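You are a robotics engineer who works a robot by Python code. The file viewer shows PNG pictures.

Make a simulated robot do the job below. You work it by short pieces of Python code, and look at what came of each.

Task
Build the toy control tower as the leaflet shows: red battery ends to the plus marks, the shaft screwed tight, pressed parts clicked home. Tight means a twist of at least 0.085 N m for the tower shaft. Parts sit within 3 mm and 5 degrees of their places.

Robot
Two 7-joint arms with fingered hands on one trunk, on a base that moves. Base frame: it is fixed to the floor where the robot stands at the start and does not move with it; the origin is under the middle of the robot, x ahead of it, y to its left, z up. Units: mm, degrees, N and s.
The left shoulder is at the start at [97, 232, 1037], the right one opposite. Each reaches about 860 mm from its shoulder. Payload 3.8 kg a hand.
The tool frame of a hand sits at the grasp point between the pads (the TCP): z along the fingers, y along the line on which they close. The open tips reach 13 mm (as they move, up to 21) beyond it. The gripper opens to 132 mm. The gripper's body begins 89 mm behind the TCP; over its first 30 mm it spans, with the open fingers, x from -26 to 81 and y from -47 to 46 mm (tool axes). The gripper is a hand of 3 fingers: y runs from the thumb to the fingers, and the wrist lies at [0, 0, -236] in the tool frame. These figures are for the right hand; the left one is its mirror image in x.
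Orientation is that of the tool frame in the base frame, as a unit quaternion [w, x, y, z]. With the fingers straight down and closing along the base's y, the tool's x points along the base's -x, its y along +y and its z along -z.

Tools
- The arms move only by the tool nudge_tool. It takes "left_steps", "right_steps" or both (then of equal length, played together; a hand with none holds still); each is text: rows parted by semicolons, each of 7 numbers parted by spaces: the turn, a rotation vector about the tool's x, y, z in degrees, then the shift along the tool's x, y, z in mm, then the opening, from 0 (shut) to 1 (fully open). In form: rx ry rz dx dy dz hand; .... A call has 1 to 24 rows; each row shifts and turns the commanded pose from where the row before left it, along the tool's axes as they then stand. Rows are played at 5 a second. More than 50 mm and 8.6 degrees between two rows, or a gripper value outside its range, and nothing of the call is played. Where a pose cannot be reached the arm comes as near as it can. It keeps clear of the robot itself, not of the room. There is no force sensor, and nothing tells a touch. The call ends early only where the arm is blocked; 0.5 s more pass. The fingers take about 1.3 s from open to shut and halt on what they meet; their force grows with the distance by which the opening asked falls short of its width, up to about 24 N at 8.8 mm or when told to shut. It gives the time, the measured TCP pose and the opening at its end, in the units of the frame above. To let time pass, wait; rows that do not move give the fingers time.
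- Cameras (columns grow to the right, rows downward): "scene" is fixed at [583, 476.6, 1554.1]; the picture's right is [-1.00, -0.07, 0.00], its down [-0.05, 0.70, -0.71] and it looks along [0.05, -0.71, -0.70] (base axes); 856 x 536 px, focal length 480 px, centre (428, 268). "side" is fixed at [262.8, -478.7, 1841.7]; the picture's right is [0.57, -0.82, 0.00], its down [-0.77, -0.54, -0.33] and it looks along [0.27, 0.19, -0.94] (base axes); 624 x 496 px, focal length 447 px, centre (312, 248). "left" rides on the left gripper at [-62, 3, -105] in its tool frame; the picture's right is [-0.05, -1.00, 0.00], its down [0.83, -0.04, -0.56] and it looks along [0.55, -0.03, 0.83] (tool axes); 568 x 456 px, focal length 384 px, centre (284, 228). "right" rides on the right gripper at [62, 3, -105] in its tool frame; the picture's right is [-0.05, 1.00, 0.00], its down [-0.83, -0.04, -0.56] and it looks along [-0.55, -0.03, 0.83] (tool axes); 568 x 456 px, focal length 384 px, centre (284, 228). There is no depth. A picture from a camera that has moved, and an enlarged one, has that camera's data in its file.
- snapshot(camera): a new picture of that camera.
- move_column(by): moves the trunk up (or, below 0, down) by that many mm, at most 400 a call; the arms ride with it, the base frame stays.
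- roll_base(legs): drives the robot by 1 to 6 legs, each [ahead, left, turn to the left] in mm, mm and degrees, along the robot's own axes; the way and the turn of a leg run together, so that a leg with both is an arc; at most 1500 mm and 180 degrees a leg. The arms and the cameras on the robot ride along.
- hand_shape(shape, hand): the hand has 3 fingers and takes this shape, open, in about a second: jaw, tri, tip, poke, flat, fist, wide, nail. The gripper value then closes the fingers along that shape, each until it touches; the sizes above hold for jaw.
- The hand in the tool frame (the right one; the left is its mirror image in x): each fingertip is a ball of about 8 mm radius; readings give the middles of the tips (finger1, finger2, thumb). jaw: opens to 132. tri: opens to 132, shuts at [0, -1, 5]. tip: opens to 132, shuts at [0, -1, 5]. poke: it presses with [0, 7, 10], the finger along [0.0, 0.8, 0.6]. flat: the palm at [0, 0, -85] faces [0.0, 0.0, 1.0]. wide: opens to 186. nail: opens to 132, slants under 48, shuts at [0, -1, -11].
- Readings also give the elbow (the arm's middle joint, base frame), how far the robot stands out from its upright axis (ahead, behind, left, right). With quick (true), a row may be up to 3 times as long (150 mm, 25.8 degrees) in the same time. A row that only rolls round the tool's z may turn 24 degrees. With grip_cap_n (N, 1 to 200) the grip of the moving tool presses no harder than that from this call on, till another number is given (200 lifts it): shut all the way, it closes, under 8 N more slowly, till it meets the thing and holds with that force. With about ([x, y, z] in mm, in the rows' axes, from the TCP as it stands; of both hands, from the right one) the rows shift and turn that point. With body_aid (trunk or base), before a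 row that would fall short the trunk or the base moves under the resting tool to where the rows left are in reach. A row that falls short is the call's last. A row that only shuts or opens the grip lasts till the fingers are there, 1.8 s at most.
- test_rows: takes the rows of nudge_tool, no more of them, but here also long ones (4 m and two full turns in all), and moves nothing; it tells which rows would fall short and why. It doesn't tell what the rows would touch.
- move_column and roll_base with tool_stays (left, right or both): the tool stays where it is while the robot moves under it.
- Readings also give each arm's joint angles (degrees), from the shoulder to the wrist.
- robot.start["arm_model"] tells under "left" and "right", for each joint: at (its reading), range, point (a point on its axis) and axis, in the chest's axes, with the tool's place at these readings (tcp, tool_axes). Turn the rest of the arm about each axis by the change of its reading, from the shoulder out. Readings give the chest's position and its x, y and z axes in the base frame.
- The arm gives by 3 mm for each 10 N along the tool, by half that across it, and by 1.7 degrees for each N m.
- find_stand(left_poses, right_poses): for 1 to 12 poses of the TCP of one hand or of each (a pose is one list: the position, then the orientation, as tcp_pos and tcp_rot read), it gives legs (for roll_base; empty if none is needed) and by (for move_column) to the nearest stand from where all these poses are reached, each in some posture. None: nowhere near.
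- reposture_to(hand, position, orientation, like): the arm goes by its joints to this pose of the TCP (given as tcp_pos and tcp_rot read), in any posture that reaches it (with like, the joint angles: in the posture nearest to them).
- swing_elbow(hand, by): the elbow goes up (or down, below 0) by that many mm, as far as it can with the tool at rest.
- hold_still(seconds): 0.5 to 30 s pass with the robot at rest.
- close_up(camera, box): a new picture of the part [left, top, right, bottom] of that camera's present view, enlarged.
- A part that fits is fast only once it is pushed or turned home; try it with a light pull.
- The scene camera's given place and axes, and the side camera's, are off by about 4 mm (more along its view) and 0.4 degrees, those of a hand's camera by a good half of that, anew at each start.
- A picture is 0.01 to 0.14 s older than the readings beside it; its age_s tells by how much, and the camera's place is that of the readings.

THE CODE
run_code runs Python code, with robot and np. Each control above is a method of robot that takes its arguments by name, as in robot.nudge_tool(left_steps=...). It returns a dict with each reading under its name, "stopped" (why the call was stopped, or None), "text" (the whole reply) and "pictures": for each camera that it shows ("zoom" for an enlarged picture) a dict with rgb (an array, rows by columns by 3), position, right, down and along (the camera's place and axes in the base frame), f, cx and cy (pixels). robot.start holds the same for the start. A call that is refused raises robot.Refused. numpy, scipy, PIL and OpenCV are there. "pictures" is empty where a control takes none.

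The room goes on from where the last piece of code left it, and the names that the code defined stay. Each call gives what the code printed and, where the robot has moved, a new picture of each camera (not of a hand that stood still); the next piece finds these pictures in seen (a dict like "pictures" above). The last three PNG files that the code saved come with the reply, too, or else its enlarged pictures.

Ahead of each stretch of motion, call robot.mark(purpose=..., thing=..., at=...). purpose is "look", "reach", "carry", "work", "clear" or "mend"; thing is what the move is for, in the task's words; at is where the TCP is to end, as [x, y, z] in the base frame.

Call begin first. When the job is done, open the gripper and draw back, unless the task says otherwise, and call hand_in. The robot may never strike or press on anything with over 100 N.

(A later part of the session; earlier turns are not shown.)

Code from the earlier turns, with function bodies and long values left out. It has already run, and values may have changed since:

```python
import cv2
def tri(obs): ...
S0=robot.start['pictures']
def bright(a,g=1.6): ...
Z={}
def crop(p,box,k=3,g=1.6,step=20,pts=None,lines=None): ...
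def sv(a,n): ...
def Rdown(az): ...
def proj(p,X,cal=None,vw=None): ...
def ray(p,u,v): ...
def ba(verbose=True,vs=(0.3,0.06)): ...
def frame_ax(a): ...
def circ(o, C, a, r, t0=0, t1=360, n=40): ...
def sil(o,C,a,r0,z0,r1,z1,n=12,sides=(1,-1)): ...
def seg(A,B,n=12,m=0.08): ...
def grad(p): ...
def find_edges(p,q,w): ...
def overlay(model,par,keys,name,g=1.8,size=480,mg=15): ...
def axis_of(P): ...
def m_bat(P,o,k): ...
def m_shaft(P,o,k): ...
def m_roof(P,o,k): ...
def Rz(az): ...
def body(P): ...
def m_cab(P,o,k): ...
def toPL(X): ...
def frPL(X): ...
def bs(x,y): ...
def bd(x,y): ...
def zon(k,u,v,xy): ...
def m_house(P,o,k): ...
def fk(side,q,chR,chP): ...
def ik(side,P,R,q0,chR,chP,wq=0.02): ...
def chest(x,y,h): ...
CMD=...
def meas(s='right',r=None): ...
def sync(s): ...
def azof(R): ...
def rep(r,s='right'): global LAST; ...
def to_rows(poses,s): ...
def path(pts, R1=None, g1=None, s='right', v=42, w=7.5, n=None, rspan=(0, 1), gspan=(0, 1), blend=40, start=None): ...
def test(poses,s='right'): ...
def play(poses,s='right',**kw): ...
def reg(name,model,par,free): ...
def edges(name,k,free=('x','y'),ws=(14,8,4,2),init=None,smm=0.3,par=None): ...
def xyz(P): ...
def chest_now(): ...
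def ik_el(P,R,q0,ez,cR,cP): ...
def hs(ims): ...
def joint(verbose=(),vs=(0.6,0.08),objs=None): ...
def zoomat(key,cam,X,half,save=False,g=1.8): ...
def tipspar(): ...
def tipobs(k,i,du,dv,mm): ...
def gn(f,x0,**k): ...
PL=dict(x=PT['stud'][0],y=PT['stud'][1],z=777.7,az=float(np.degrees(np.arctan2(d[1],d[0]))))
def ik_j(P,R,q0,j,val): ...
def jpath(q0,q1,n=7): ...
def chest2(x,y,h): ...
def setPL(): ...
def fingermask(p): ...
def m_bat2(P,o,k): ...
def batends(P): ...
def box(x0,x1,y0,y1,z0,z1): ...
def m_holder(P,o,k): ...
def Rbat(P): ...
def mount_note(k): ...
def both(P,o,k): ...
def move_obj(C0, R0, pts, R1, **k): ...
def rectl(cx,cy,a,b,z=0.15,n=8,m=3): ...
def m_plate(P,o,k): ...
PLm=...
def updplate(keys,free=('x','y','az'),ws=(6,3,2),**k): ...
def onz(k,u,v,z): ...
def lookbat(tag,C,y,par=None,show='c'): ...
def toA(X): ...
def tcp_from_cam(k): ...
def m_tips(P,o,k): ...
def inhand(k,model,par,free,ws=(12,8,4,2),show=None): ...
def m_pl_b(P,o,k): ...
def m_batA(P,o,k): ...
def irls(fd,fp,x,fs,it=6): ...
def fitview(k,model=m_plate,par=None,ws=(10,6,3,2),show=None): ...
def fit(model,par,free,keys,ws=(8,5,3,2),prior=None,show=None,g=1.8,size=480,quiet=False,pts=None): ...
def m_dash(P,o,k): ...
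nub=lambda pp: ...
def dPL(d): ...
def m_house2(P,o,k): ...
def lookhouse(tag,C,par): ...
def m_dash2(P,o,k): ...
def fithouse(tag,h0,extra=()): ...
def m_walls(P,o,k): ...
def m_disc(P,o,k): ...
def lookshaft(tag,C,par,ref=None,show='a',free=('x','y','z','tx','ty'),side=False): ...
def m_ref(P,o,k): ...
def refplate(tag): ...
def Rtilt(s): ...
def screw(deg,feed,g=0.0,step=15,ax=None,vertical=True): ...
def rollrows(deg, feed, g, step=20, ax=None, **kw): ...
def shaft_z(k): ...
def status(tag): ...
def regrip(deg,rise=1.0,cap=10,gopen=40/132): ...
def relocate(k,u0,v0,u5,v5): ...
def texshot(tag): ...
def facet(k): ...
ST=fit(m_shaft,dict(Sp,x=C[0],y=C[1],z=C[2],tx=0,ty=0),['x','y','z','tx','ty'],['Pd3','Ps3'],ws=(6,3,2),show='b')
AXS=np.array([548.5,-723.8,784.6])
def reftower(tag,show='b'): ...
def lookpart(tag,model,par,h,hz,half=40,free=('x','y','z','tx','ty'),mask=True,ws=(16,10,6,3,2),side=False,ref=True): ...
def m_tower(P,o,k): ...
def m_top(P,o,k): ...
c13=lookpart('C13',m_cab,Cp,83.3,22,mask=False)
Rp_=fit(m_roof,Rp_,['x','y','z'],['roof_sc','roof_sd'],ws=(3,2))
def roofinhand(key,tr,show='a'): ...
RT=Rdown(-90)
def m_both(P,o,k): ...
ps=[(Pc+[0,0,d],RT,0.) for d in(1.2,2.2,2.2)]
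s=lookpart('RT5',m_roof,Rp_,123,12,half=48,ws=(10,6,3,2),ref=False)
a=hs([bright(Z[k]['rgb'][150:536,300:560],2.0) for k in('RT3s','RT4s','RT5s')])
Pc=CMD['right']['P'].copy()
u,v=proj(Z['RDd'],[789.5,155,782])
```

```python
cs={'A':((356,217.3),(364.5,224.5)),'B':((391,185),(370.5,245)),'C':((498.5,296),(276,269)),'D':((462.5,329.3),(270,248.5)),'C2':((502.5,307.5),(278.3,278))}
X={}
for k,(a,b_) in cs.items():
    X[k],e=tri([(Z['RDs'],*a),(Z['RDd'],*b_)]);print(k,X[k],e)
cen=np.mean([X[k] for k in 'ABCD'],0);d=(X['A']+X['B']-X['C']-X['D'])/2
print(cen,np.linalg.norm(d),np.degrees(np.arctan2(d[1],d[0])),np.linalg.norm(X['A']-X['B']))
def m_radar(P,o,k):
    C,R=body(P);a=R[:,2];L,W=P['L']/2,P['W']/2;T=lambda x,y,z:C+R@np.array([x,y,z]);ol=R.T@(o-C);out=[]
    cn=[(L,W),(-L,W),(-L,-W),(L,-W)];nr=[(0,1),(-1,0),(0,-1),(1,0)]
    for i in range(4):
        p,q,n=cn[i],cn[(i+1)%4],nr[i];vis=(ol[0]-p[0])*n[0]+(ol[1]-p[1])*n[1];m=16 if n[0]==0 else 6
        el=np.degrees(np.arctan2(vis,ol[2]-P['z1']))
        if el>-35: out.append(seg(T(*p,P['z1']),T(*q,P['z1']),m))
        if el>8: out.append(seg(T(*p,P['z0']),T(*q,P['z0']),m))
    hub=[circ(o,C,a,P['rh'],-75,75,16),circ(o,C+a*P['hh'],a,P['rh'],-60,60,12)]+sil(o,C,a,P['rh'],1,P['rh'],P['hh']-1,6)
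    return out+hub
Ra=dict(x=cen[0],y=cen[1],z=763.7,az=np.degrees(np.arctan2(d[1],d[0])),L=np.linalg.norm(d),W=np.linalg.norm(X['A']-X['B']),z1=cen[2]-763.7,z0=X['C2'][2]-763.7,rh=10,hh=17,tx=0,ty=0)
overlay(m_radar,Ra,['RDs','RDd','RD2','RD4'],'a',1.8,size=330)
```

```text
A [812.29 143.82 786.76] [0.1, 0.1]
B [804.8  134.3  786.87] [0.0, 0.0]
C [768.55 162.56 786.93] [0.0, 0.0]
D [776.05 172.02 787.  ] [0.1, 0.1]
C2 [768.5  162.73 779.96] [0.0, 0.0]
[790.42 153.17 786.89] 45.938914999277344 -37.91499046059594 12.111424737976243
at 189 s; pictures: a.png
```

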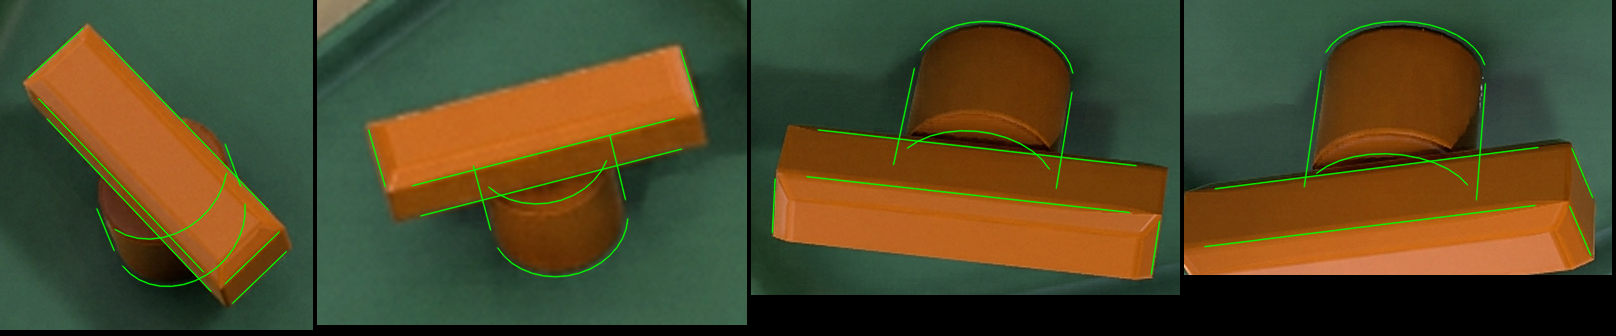

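```python
def m_radar(P,o,k):
    C,R=body(P);a=R[:,2];L,W=P['L']/2,P['W']/2;T=lambda x,y,z:C+R@np.array([x,y,z]);ol=R.T@(o-C);out=[]
    cn=[(L,W),(-L,W),(-L,-W),(L,-W)];nr=[(0,1),(-1,0),(0,-1),(1,0)]
    for i in range(4):
        p,q,n=cn[i],cn[(i+1)%4],nr[i];ax=lambda z:None
        vis=P.get('_v',{}).get((k,i))
        if vis is None: vis=np.degrees(np.arctan2((ol[0]-p[0])*n[0]+(ol[1]-p[1])*n[1],ol[2]-P['z1']));P.setdefault('_v',{})[(k,i)]=vis
        m=16 if n[0]==0 else 6
        if vis>-38: out.append(seg(T(*p,P['z1']),T(*q,P['z1']),m))
        if vis>8: out.append(seg(T(*p,P['z0']),T(*q,P['z0']),m))
    hub=[circ(o,C,a,P['rh'],-75,75,16),circ(o,C+a*P['hh'],a,P['rh'],-50,50,12)]+sil(o,C,a,P['rh'],1,P['rh'],P['hh']-4,6)
    lines=out+hub
    return lines
Ra.update(rh=9.4,hh=13.5,_v={})
Ra=fit(m_radar,Ra,['x','y','z','az','L','W','z0','z1','rh','hh'],['RDs','RDd','RD2','RD4'],ws=(4,3,2),show='a',size=330)
print(tri([(Z['RDs'],485,296.5),(Z['RDd'],279,262.5)]))
print(Rp_,PL)
for az in(-37.9,142.1):
  print(az)
```

```text
{'x': 790.39, 'y': 153.2, 'z': 763.83, 'az': -38.07, 'L': 46.0, 'W': 12.13, 'z0': 16.09, 'z1': 23.08, 'rh': 9.44, 'hh': 13.35} sd [0.04 0.03 0.07 0.16 0.08 0.1  0.08 0.08 0.03 0.08] med 0.21 n 244
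(array([771.92, 163.24, 787.64]), [0.0, 0.0])
{'x': 764.4707283740156, 'y': 58.287319897274756, 'z': 763.8290956340986, 'he': 8.96868895569185, 'r': 29.52404382113231, 'hp': 17.023158021469584, 'rp': 3.4437189526042733, 'ht': 25.905935453920137, 'rt': 2.485463974257092} {'x': 548.4069079311568, 'y': -723.7808856871272, 'z': 777.8019124215717, 'az': -95.17106213391315}
-37.9
142.1
at 189 s; pictures: a.png
```

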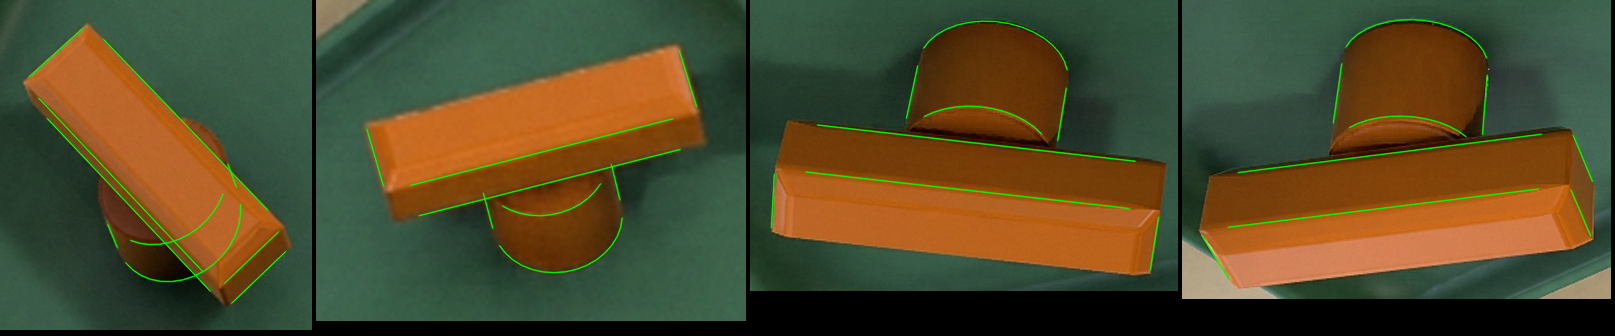

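```python
RA=Rdown(Ra['az']);Pc=CMD['right']['P'].copy()
Ph=xyz(Ra)+[0,0,26+28]-np.array([-4.1,1.7,-.5])
op=[(Pc,RT,74/132)]
ps1=path([Pc+[0,4,42],Ph+[-45,-150,75],Ph+[0,0,22],Ph],RA,g1=34/132,v=47,blend=70,rspan=(.12,.9),gspan=(.2,.7),start=(Pc,RT,74/132))
print(len(ps1));print(np.array([p[0] for p in ps1]))
test(ps1)
test([(Ph,RA,.25),(Ph-[0,0,28],RA,.25)])
```

```text
23
[[ 550.5  -721.78  937.25]
 [ 555.83 -700.39  957.38]
 [ 567.74 -656.64  959.28]
 [ 579.82 -612.91  954.99]
 [ 591.89 -569.18  950.6 ]
 [ 603.97 -525.46  946.21]
 [ 616.04 -481.73  941.82]
 [ 628.12 -438.    937.44]
 [ 640.19 -394.28  933.05]
 [ 652.27 -350.55  928.66]
 [ 664.34 -306.82  924.27]
 [ 676.42 -263.1   919.88]
 [ 688.49 -219.37  915.49]
 [ 700.57 -175.64  911.1 ]
 [ 712.65 -131.92  906.72]
 [ 724.72  -88.19  902.33]
 [ 736.82  -44.52  897.52]
 [ 749.07   -1.32  889.79]
 [ 761.43   41.12  878.73]
 [ 773.83   82.65  864.65]
 [ 786.07  123.44  848.47]
 [ 793.72  148.92  831.33]
 [ 794.49  151.5   818.33]]
23 rows: every row is in reach
right fingertips at the last pose, as now bent (base frame): [[777.0, 119.0, 813.0], [758.0, 134.0, 813.0], [809.0, 180.0, 814.0]]
2 rows: every row is in reach
right fingertips at the last pose, as now bent (base frame): [[777.0, 119.0, 785.0], [758.0, 134.0, 785.0], [809.0, 180.0, 786.0]]
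at 189 s; pictures: scene, side
```

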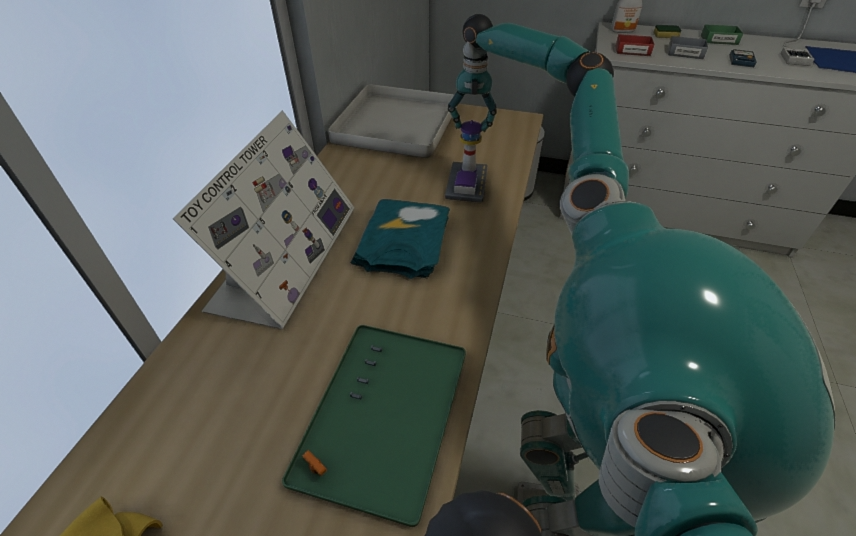

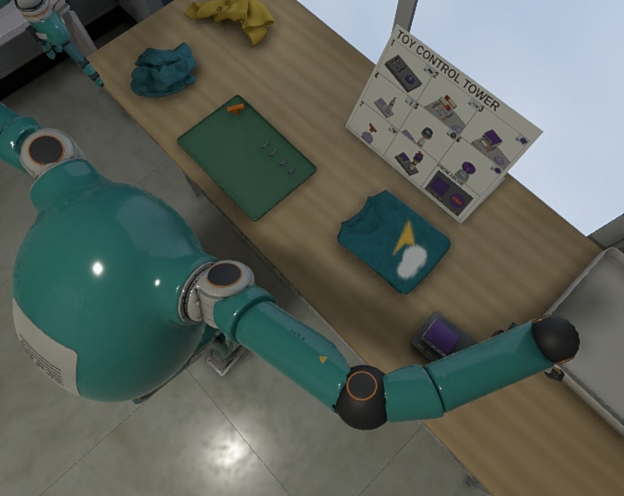

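```python
sc_=dict(S0['scene'],cam='scene',view='scene0');sd_=dict(S0['side'],cam='side',view='side0')
Lf=[tri([(sc_,*a),(sd_,*b_)]) for a,b_ in(((283,325),(347,125)),((355,208),(462,220)),((174,218),(397,26)),((283,112),(543,132)))]
print(Lf)
q=np.array([l[0] for l in Lf]);G=np.array([(q[0]*(1-u)+q[1]*u)*(1-v)+(q[2]*(1-u)+q[3]*u)*v for u in np.linspace(0,1,30) for v in np.linspace(0,1,20)])
cl=min(np.linalg.norm(G-(p+R_@np.array(t)),axis=1).min() for p,R_,g in ps1 for t in([81,0,-105],[0,-60,-30],[0,60,-30],[0,0,-236]));print('clearance',cl)
if cl>50:
    robot.mark(purpose='clear',thing='roof',at=[550,-722,950])
    r=play(op)
    robot.mark(purpose='reach',thing='radar',at=[790,153,790])
    r=play(ps1+[ps1[-1]])
    zoomat('RA1','right',xyz(Ra)+[0,0,14],34);fingermask(Z['RA1'])
    overlay(m_radar,Ra,['RA1'],'a',2.0,mg=60)
```

```text
[(array([ 929.19, -133.13,  771.05]), [2.0, 2.0]), (array([ 853.43, -538.48,  771.05]), [5.5, 5.5]), (array([1074.39, -159.4 , 1022.69]), [1.4, 1.4]), (array([1000.22, -569.82, 1020.86]), [1.6, 1.6])]
clearance 232.41893901551
t 190.3 stop None | P [ 549.3 -723.2  923.2] az -89.8 err [-1.17 -0.01 -0.46] rot [ 0.08 -0.08  0.16] gap 73.5
   q [94.6, 123.5, -74.7, 65.9, -67.3, 92.2, -33.7] elbow [316.8, -536.4, 1134.5] tips [[12.3, 44.7, 5.7], [-10.8, 43.9, 4.5], [-0.4, -45.7, 3.0]]
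t 195.4 stop None | P [790.3 154.7 816.1] az -37.7 err [-4.19  3.2  -2.23] rot [-0.04 -0.11  0.36] gap 34.9
   q [126.3, 5.8, -72.4, 43.9, -91.0, 92.4, 10.7] elbow [625.4, -96.8, 1039.3] tips [[12.5, 24.1, 5.5], [-12.2, 24.9, 4.9], [0.2, -26.5, 4.7]]
at 195 s; pictures: scene, right, side, a.png
```

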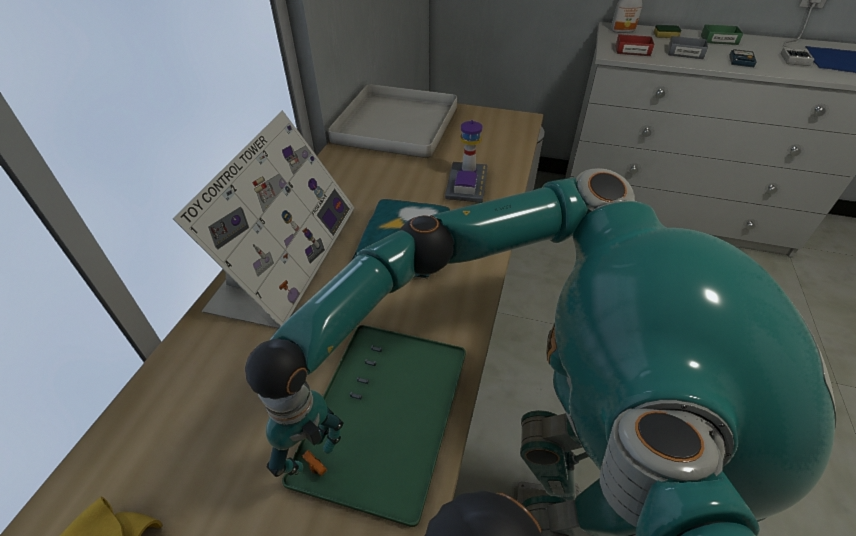

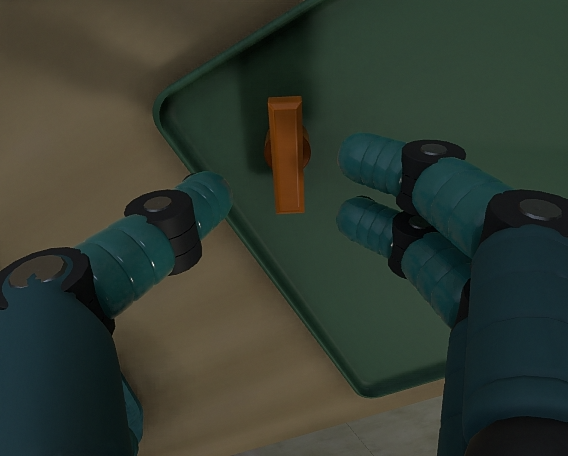

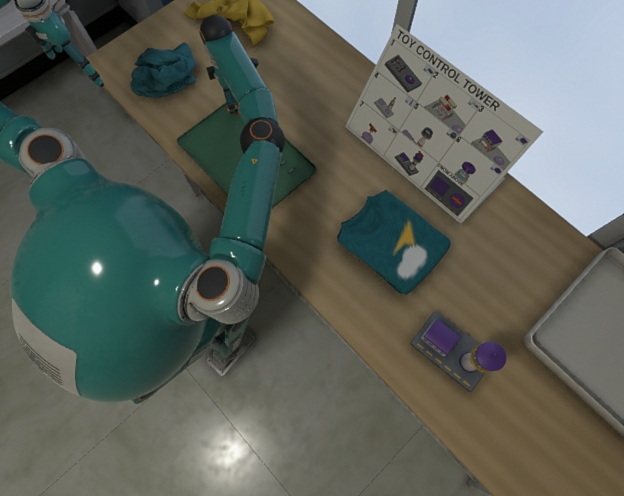

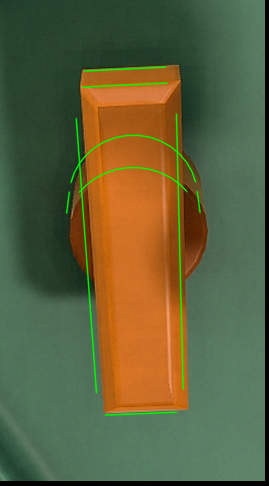

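```python
def m_radE(P,o,k):
    # seen from one end of the bar
    C,R=body(P);a=R[:,2];L,W=P['L']/2,P['W']/2;T=lambda x,y,z:C+R@np.array([x,y,z]);e=np.sign((R.T@(o-C))[0]);z0,z1=P['z0'],P['z1']
    out=[seg(T(-L,s*W,z1),T(L,s*W,z1),20,.03) for s in(1,-1)]+[seg(T(e*L,-W,z),T(e*L,W,z),8) for z in(z0,z1)]
    if Z[k]['cam']=='right': out.append(seg(T(-e*L,-W,z1),T(-e*L,W,z1),8))
    else: out+=[circ(o,C,a,P['rh'],-70,70,16)]+sil(o,C,a,P['rh'],1,P['rh'],P['hh']-2,6)
    return out+[circ(o,C+a*P['hh'],a,P['rh'],s*65,s*125,8) for s in(1,-1)]
b=fit(m_radE,Ra,['x','y'],['RA1'],ws=(14,8,4),g=2.2,quiet=True)
b=fit(m_radE,b,['x','y','z','az'],['RA1'],ws=(4,3,2),show='a',g=2.2,size=600)
Pt=tcp_from_cam('RA1');R=meas()[1];ta=R.T@(xyz(b)-Pt);print(Pt,ta,azof(R))
b2=fit(m_radE,dict(b,z=763.8),['x','y','az'],['RA1'],ws=(3,2),g=2.2);print(R.T@(xyz(b2)-Pt))
zoomat('TP1s','scene',AXS+[0,0,125],30);zoomat('TP1d','side',AXS+[0,0,125],30)
RFT=fit(m_roof,dict(Rp_,x=AXS[0],y=AXS[1],z=AXS[2]+122.5,tx=0,ty=0),['x','y','z','tx','ty'],['TP1s','TP1d'],ws=(8,5,3,2),show='b',g=2.0);print(xyz(RFT)-AXS)
zoomat('TP1ps','scene',frPL([-45,0,10]),30);p=fit(m_ref,PLm,['x','y','az'],['TP1ps'],ws=(6,3,2));print(PLm['x'],PLm['y'],PLm['az'])
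```

```text
{'x': 789.97, 'y': 152.65, 'z': 763.21, 'az': -38.0} sd [0.08 0.07 0.26 0.13] med 0.44 n 62
[790.95 153.35 816.62] [-0.44  1.19 53.41] -37.70370662869947
{'x': 790.14, 'y': 152.53, 'az': -38.16} sd [0.04 0.04 0.15] med 0.43 n 52
[-0.24  1.18 52.82]
{'x': 547.82, 'y': -724.94, 'z': 907.4, 'tx': 0.11, 'ty': -0.22} sd [0.07 0.07 0.08 0.21 0.16] med 0.12 n 184
[ -0.68  -1.14 122.8 ]
{'x': 547.67, 'y': -725.27, 'az': -95.44} sd [0.07 0.1  0.05] med 0.18 n 244
548.4069079311568 -723.7808856871272 -95.17106213391315
at 195 s; pictures: a.png, b.png
```

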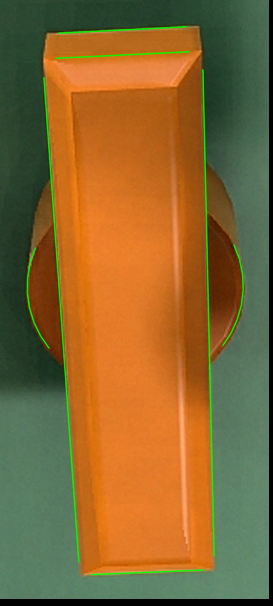

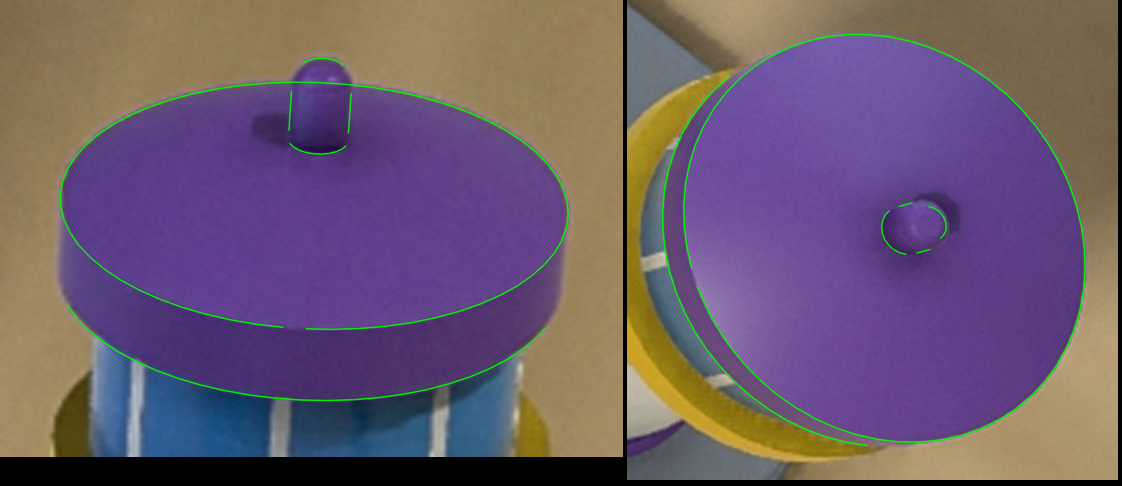

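```python
PLm.update(p);PL.update({f:PLm[f] for f in('x','y','z','az')});d=np.array([RFT['x']-AXS[0],RFT['y']-AXS[1]-0.15,0]);AXS[:]+=d;ST['x']+=d[0];ST['y']+=d[1];print(AXS)
R=CMD['right']['R'];P1=CMD['right']['P']+R@np.array([-.35,1.5,27.1])
ps=path([P1],g1=24/132,v=12);ps.append(ps[-1])
ps+=[(P1,R,0.0)]*3
r=play(ps,grip_cap_n=6)
def radinhand(key,t,daz=0,show='a'):
    P,R=meas();C=P+R@t
    zoomat(key,'right',C+[0,0,18],36,False);fingermask(Z[key])
    Pt=tcp_from_cam(key);C=Pt+R@t;a=-R[:,2]
    b=dict(Ra,x=C[0],y=C[1],z=C[2],az=azof(R)+daz,tx=np.degrees(np.arctan(a[0]/a[2])),ty=np.degrees(np.arctan(a[1]/a[2])))
    b=fit(m_radE,b,['x','y','z'],[key],ws=(14,8,4),g=2.2,quiet=True,prior=dict(z=1))
    b=fit(m_radE,b,['x','y','z','az','tx','ty'],[key],ws=(4,3,2),show=show,g=2.2,size=600,prior=dict(tx=3,ty=3))
    t=R.T@(xyz(b)-Pt);print('tcp',Pt,'tcp-cmd',Pt-CMD['right']['P'],'in tool',t,'axis in tool',np.degrees(R.T@body(b)[1][:,2]),'daz',b['az']-azof(R));return b,t
b,t1=radinhand('RA2',np.array([0,-.4,26.]))
sv(bright(Z['RA2']['rgb'],2.0),'b')
```

```text
[ 547.82 -725.09  784.6 ]
t 198.0 stop None | P [788.5 152.6 790. ] az -37.7 err [-4.79  2.06 -1.23] rot [ 0.07 -0.15  0.36] gap 7.8
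   q [123.8, 6.0, -73.6, 45.5, -92.2, 90.2, 11.6] elbow [630.0, -102.8, 1025.5] tips [[12.5, 12.2, 6.8], [-11.6, 13.4, 5.5], [0.0, -11.7, 3.4]]
{'x': 789.73, 'y': 150.81, 'z': 763.33, 'az': -35.72, 'tx': -0.08, 'ty': 0.02} sd [0.3  0.29 0.42 0.14 0.52 0.57] med 0.29 n 45
tcp [790.11 151.15 790.27] tcp-cmd [-3.18  0.61 -0.96] in tool [-0.12  0.58 26.93] axis in tool [ -0.    -0.11 -57.3 ] daz 1.9886405071372621
at 198 s; pictures: scene, right, side, a.png, b.png
```

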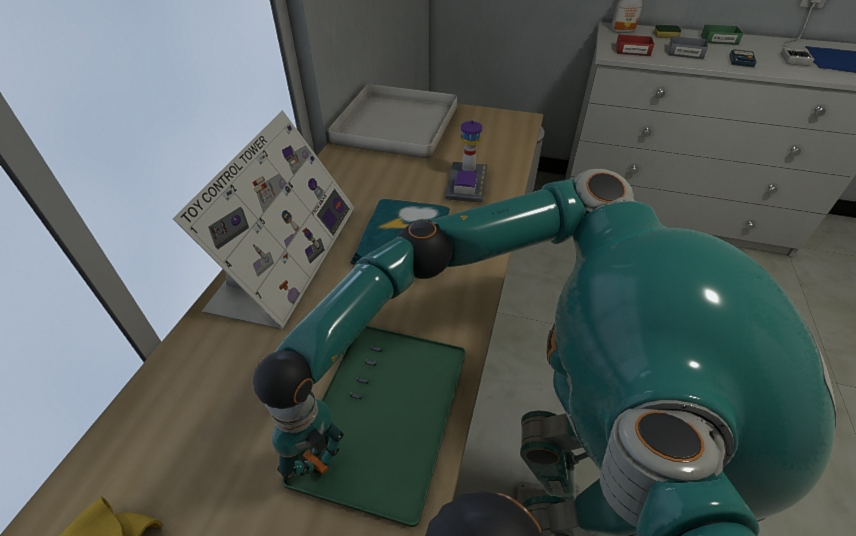

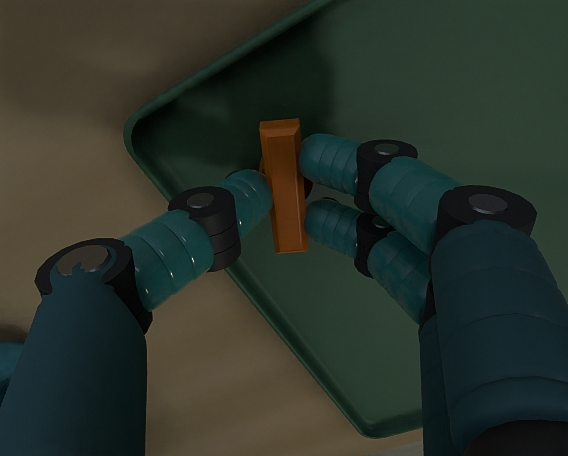

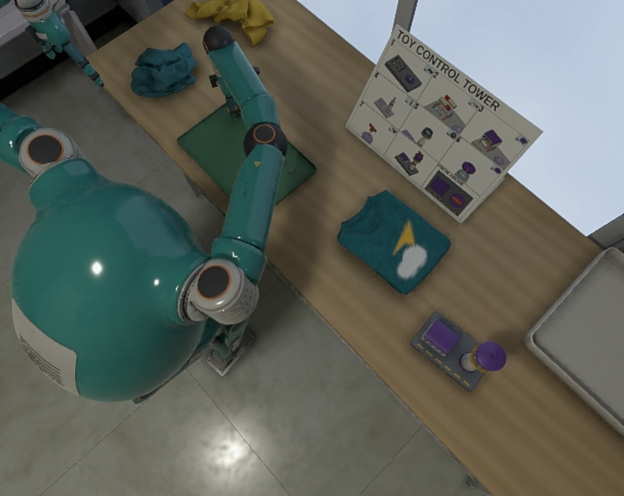

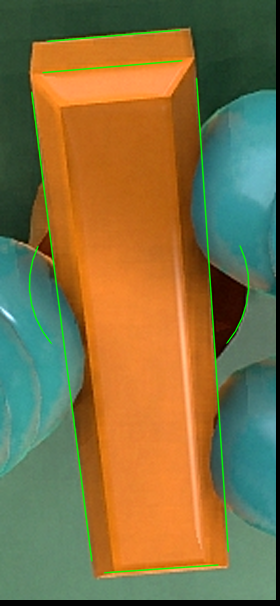

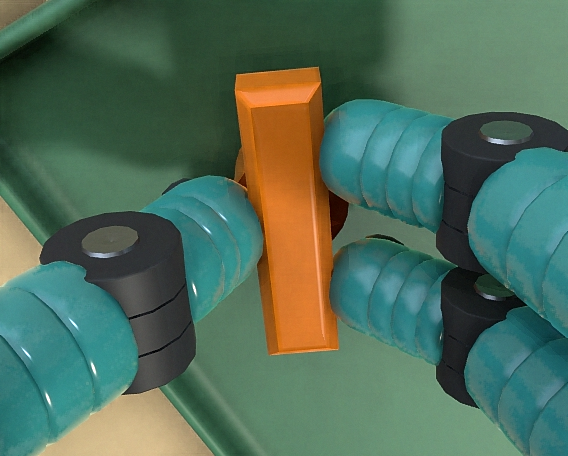

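```python
robot.mark(purpose='carry',thing='radar',at=[548,-725,951])
R=CMD['right']['R'];P2=CMD['right']['P'].copy()
ps=[(P2+[-d*.1,-d*.15,d],R,0.) for d in(4,11,20,28,32)]
r=play(ps)
b,t2=radinhand('RA3',t1,2)
zoomat('RA3s','scene',xyz(b)+[0,0,12],30);sv(hs([bright(Z['RA3']['rgb'],2.0),bright(Z['RA3s']['rgb'],1.8)[:,200:650]]),'b')
```

```text
t 199.4 stop None | P [786.2 146.8 823.5] az -37.8 err [-3.89  1.06  0.27] rot [ 0.18 -0.18  0.25] gap 7.6
   q [126.2, 8.3, -72.2, 48.8, -90.6, 92.9, 13.2] elbow [634.3, -113.3, 1043.1] tips [[12.5, 12.2, 6.8], [-11.6, 13.4, 5.5], [0.0, -11.7, 3.4]]
{'x': 784.64, 'y': 147.72, 'z': 795.82, 'az': -35.9, 'tx': -0.36, 'ty': -0.68} sd [0.35 0.32 0.51 0.14 0.49 0.51] med 0.18 n 42
tcp [785.46 147.84 823.31] tcp-cmd [-4.63  2.1   0.09] in tool [-0.59  0.73 27.49] axis in tool [  0.16   0.5  -57.29] daz 1.9112188931600969
at 199 s; pictures: scene, right, side, a.png, b.png
```

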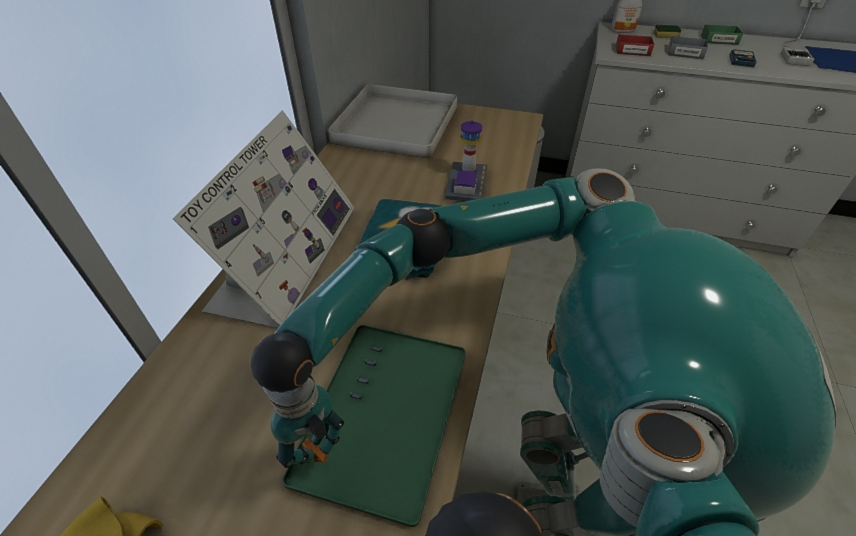

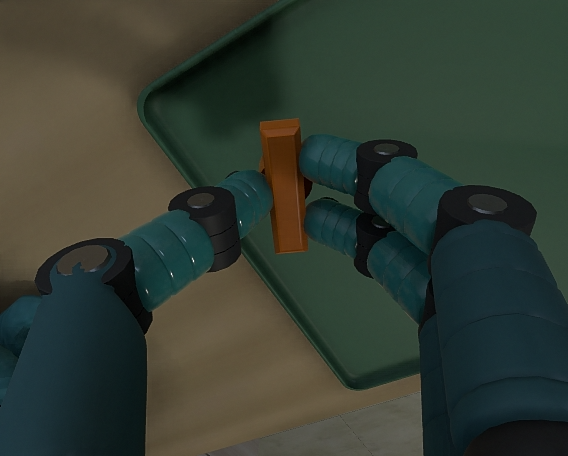

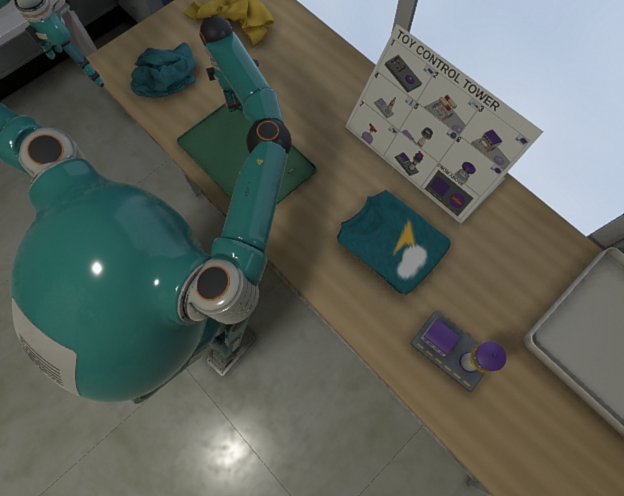

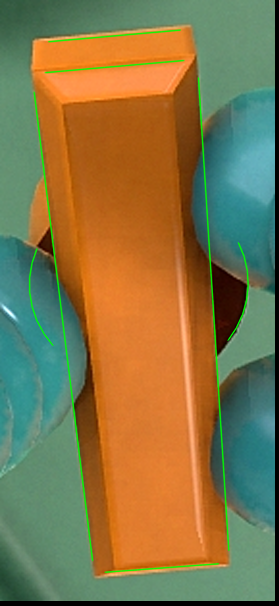

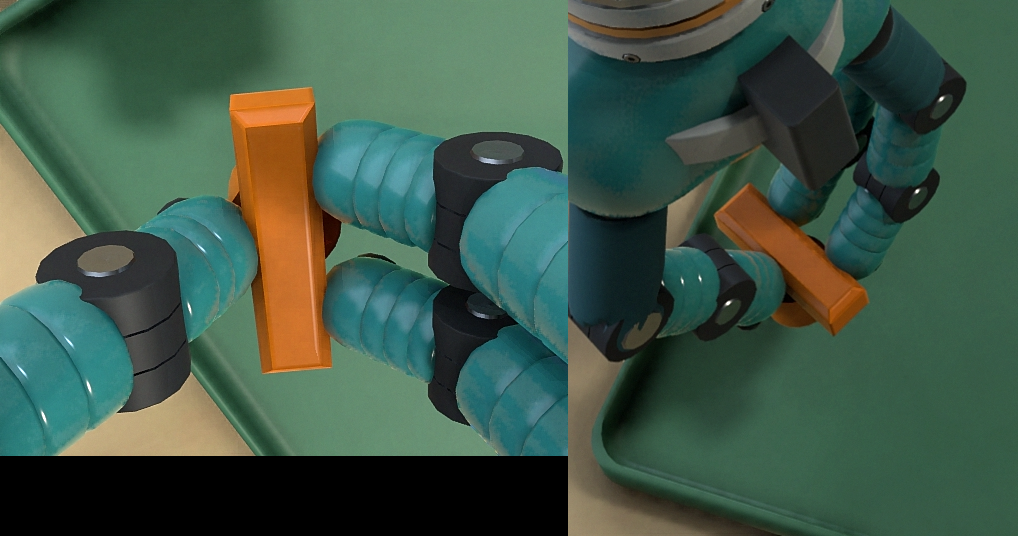

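```python
a=robot.close_up(camera='side',box=[400,150,500,230])['pictures']['zoom']['rgb'];b_=robot.close_up(camera='scene',box=[300,165,380,245])['pictures']['zoom']['rgb']
sv(hs([bright(a,1.6),bright(b_,1.8)]),'a')
a=robot.close_up(camera='scene',box=[245,245,335,325])['pictures']['zoom']['rgb'];b_=robot.close_up(camera='side',box=[335,100,415,165])['pictures']['zoom']['rgb']
sv(hs([bright(a,1.8),bright(b_,1.6)]),'b')
```

```text
at 199 s; pictures: a.png, b.png
```

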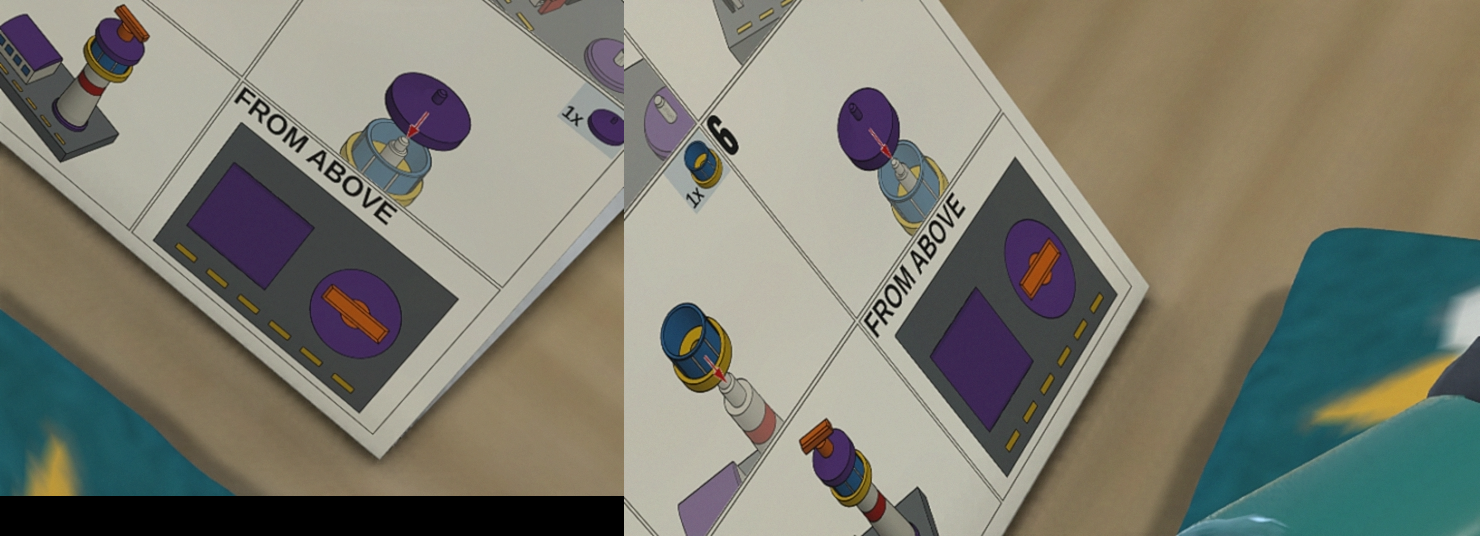

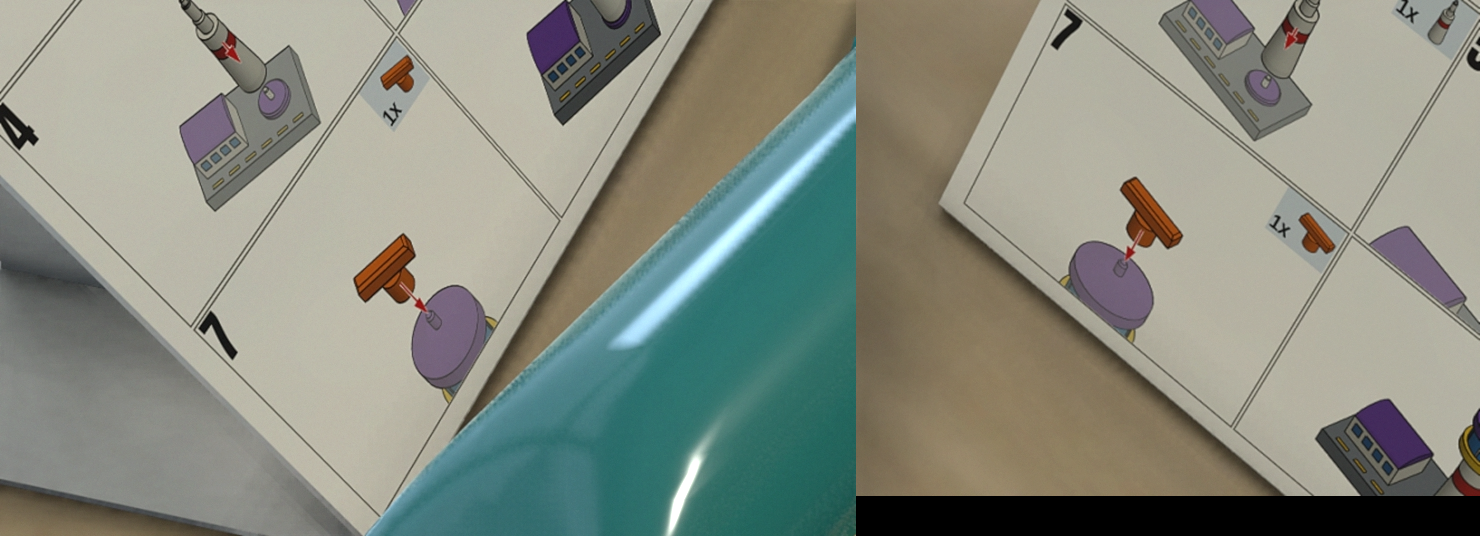

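```python
RT2=Rdown(PLm['az']-1.9-0.3);offT=np.array([-.8,-1.1,-1.8])
Pg=AXS+[0,0,156]-RT2@np.array([-.4,.3,27.3])-offT;print(Pg)
Pc=CMD['right']['P']
ps=path([Pc+[-25,-70,40],Pg+[28,130,18],Pg+[0,0,15],Pg],RT2,v=47,blend=70,rspan=(.05,.85));ps.append(ps[-1])
print(len(ps),np.array([p[0] for p in ps])[-6:])
if test(ps):
    r=play(ps)
    s=lookpart('RA4',m_radE,dict(Ra,az=PLm['az']),156,14,half=40,free=('x','y','z','az','tx','ty'),ws=(12,8,4,2))
    sv(hs([bright(Z['RA4']['rgb'],2.2),bright(Z['RA4s']['rgb'],2)[:,200:650]]),'c')
```

```text
[ 548.87 -724.43  969.7 ]
23 [[ 577.64 -595.69  984.35]
 [ 566.95 -640.92  986.32]
 [ 557.07 -686.35  984.97]
 [ 550.31 -717.72  979.95]
 [ 548.87 -724.43  969.7 ]
 [ 548.87 -724.43  969.7 ]]
23 rows: every row is in reach
right fingertips at the last pose, as now bent (base frame): [[535.0, -735.0, 962.0], [537.0, -711.0, 963.0], [560.0, -726.0, 964.0]]
t 204.2 stop None | P [ 547.9 -725.2  969.2] az -97.1 err [-0.97 -0.77 -0.5 ] rot [ 0.15 -0.17  0.59] gap 7.6
   q [100.2, 121.5, -68.5, 60.0, -74.3, 102.4, -27.5] elbow [325.1, -534.5, 1132.1] tips [[11.4, 11.9, 5.6], [-11.6, 13.4, 5.5], [0.0, -11.7, 3.4]]
plate {'x': 0.01, 'y': 0.01, 'az': -0.02}
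view RA4k [-0.11  0.21 -0.11 -0.02 -0.02  0.03] med 0.1 n 56
{'x': 547.43, 'y': -727.72, 'z': 941.6, 'az': -94.45, 'tx': -1.26, 'ty': 1.69} sd [0.19 0.13 0.1  0.16 0.49 0.24] med 0.38 n 95
tcp-cmd [-1.89 -2.17 -2.06] in tool [ 1.14 -0.52 26.04] | rel. to shaft foot [ -0.39  -2.63 157.  ]
at 204 s; pictures: scene, right, side, b.png, a.png, c.png
```

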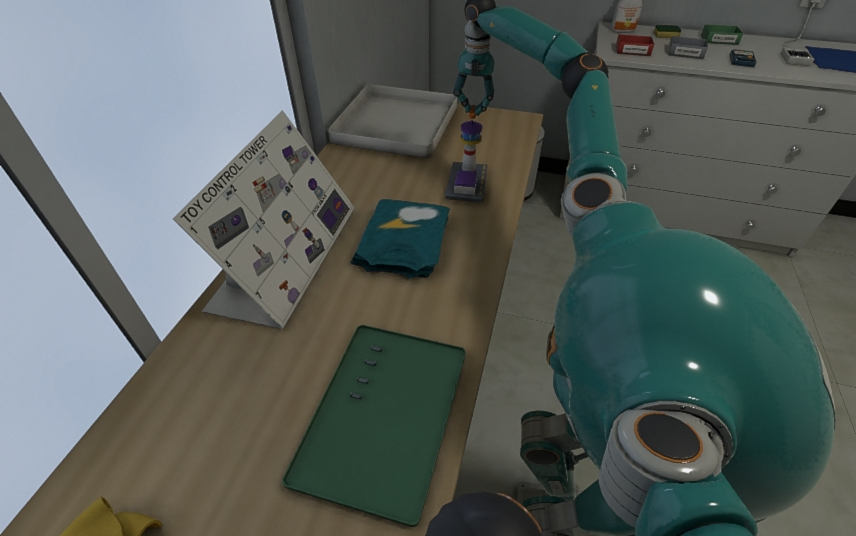

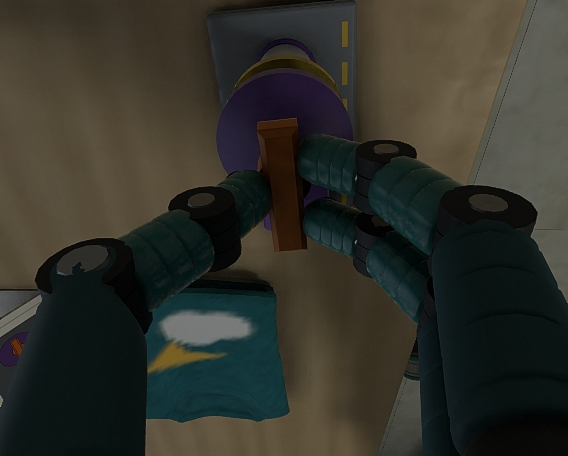

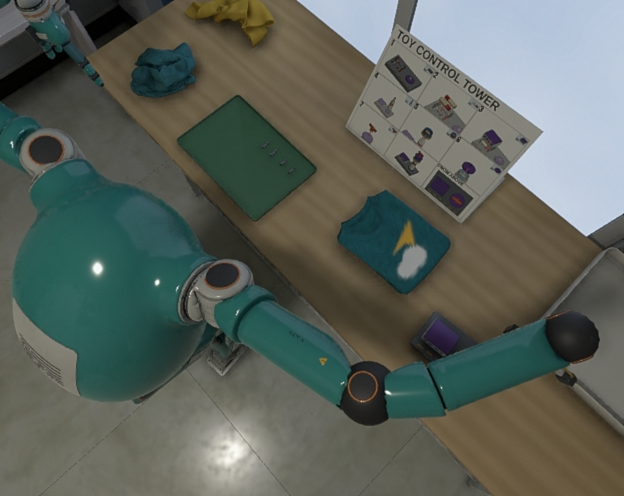

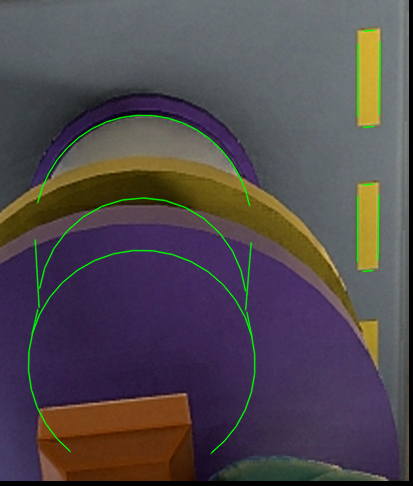

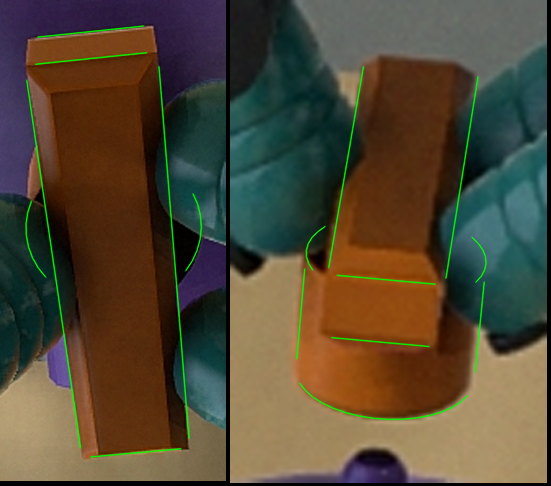

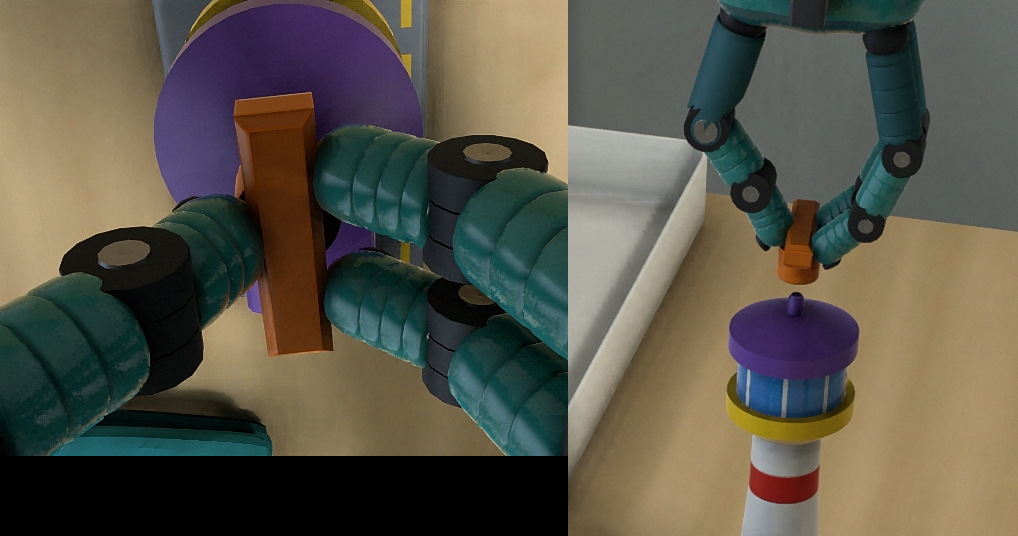

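```python
zoomat('RA4r','right',AXS+[0,0,135],42);fingermask(Z['RA4r'])
def m_roofN(P,o,k):
    C=xyz(P);a=axis_of(P);return [circ(o,C+a*P['he'],a,P['r'],25,110,30),circ(o,C+a*P['he'],a,P['r'],-110,-25,30),circ(o,C+a*P['he'],a,P['r'],-25,25,20),circ(o,C,a,P['r'],-55,55,30)]
rf=fit(m_roofN,RFT,['x','y'],['RA4r'],ws=(8,4,2),g=2.2);print('roof by hand cam',xyz(rf)-xyz(RFT))
rf2=fit(m_roof,RFT,['x','z'],['RA4s'],ws=(6,4,2),g=2.2);print('roof by scene cam',xyz(rf2)-xyz(RFT))
u,v=proj(Z['RA4s'],AXS+[0,0,165]);sv(crop(Z['RA4s'],[u-50,v-60,u+50,v+70],7,2.4,step=10),'a')
sv(crop(Z['RA4'],[200,70,380,380],3,2.6,step=20),'b')
```

```text
{'x': 547.56, 'y': -725.25} sd [0.03 0.03] med 0.32 n 89
roof by hand cam [-0.26 -0.31  0.  ]
{'x': 547.83, 'z': 907.41} sd [0.09 0.07] med 0.22 n 86
roof by scene cam [0.   0.   0.01]
at 204 s; pictures: a.png, b.png
```

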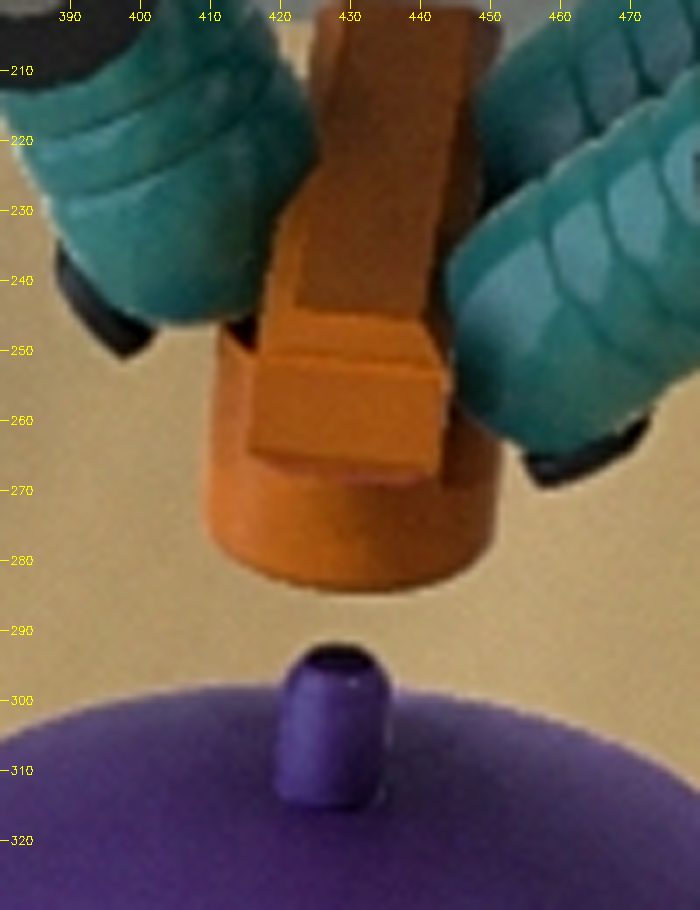

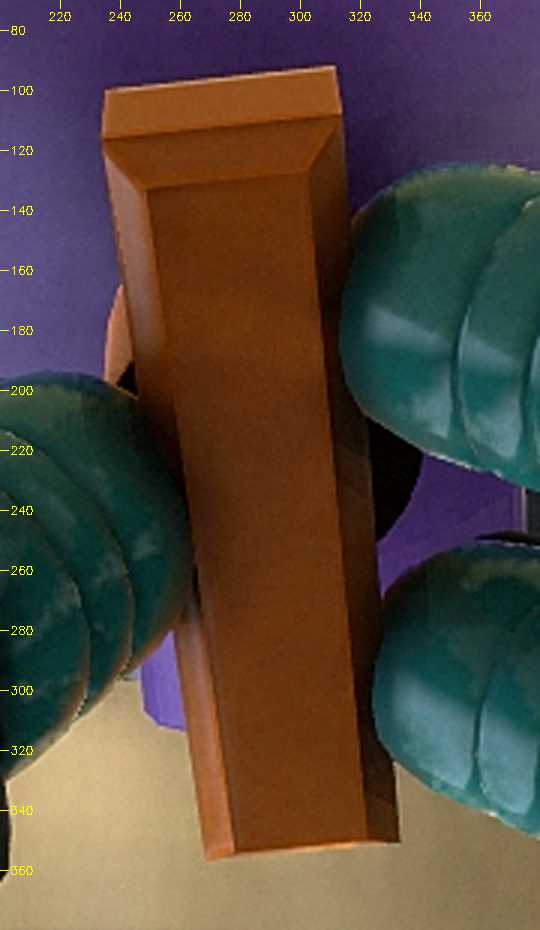

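```python
fitview('RA4r',m_roofN,RFT,ws=(6,4,2))
L2,W2=Ra['L']/2,Ra['W']/2;z0,z1=Ra['z0'],Ra['z1']
obs=[('RA4s',(-L2,W2,z1),(416.8,250.5)),('RA4s',(-L2,-W2,z1),(443.7,252.7)),('RA4s',(-L2,W2,z0),(415.6,265.0)),('RA4s',(-L2,-W2,z0),(442.7,267.3)),
('RA4',(L2,W2,z0),(235.2,99.8)),('RA4',(L2,-W2,z0),(311.5,91.8)),('RA4',(L2,W2,z1),(233.8,116.3)),('RA4',(L2,-W2,z1),(313.7,108)),('RA4',(-L2,W2,z1),(268.5,356.8)),('RA4',(-L2,-W2,z1),(333.2,350.5))]
def ptsf(P):
    C,R=body(P);return np.concatenate([proj(Z[k],C+R@np.array(x))-uv for k,x,uv in obs])
from scipy.optimize import least_squares
fr=['x','y','z','az','tx','ty'];o_=least_squares(lambda x:ptsf(dict(s,**dict(zip(fr,x)))),[s[f] for f in fr]);s1=dict(s,**dict(zip(fr,o_.x)));print(o_.x,xyz(s1)-AXS,o_.fun)
s2=fit(m_radE,s1,fr,['RA4','RA4s'],ws=(2,1.5),show='a',g=2.4,size=600,pts=lambda P:2*ptsf(P));print(xyz(s2)-AXS,xyz(s2)-xyz(RFT))
Pt=tcp_from_cam('RA4');print(meas()[1].T@(xyz(s2)-Pt),Pt-CMD['right']['P'])
```

```text
view RA4r [-0.29  0.61 -0.3  -0.04 -0.01 -0.  ] med 0.2 n 92
[ 547.73 -727.14  941.81  -94.43   -1.33    1.22] [ -0.09  -2.05 157.21] [-0.3  -0.15  0.52  0.17 -0.44  0.15  0.07  0.37 -0.42  0.13  0.52  0.08
 -0.73 -0.12  0.56 -0.22 -0.52 -0.08  0.65  0.27]
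{'x': 547.64, 'y': -727.19, 'z': 941.8, 'az': -94.41, 'tx': -1.12, 'ty': 1.27} sd [0.12 0.11 0.08 0.07 0.33 0.19] med 0.33 n 82
[ -0.18  -2.1  157.2 ] [-0.18 -2.25 34.4 ]
[ 0.8  -0.47 26.22] [-1.67 -1.98 -1.68]
at 204 s; pictures: a.png
```

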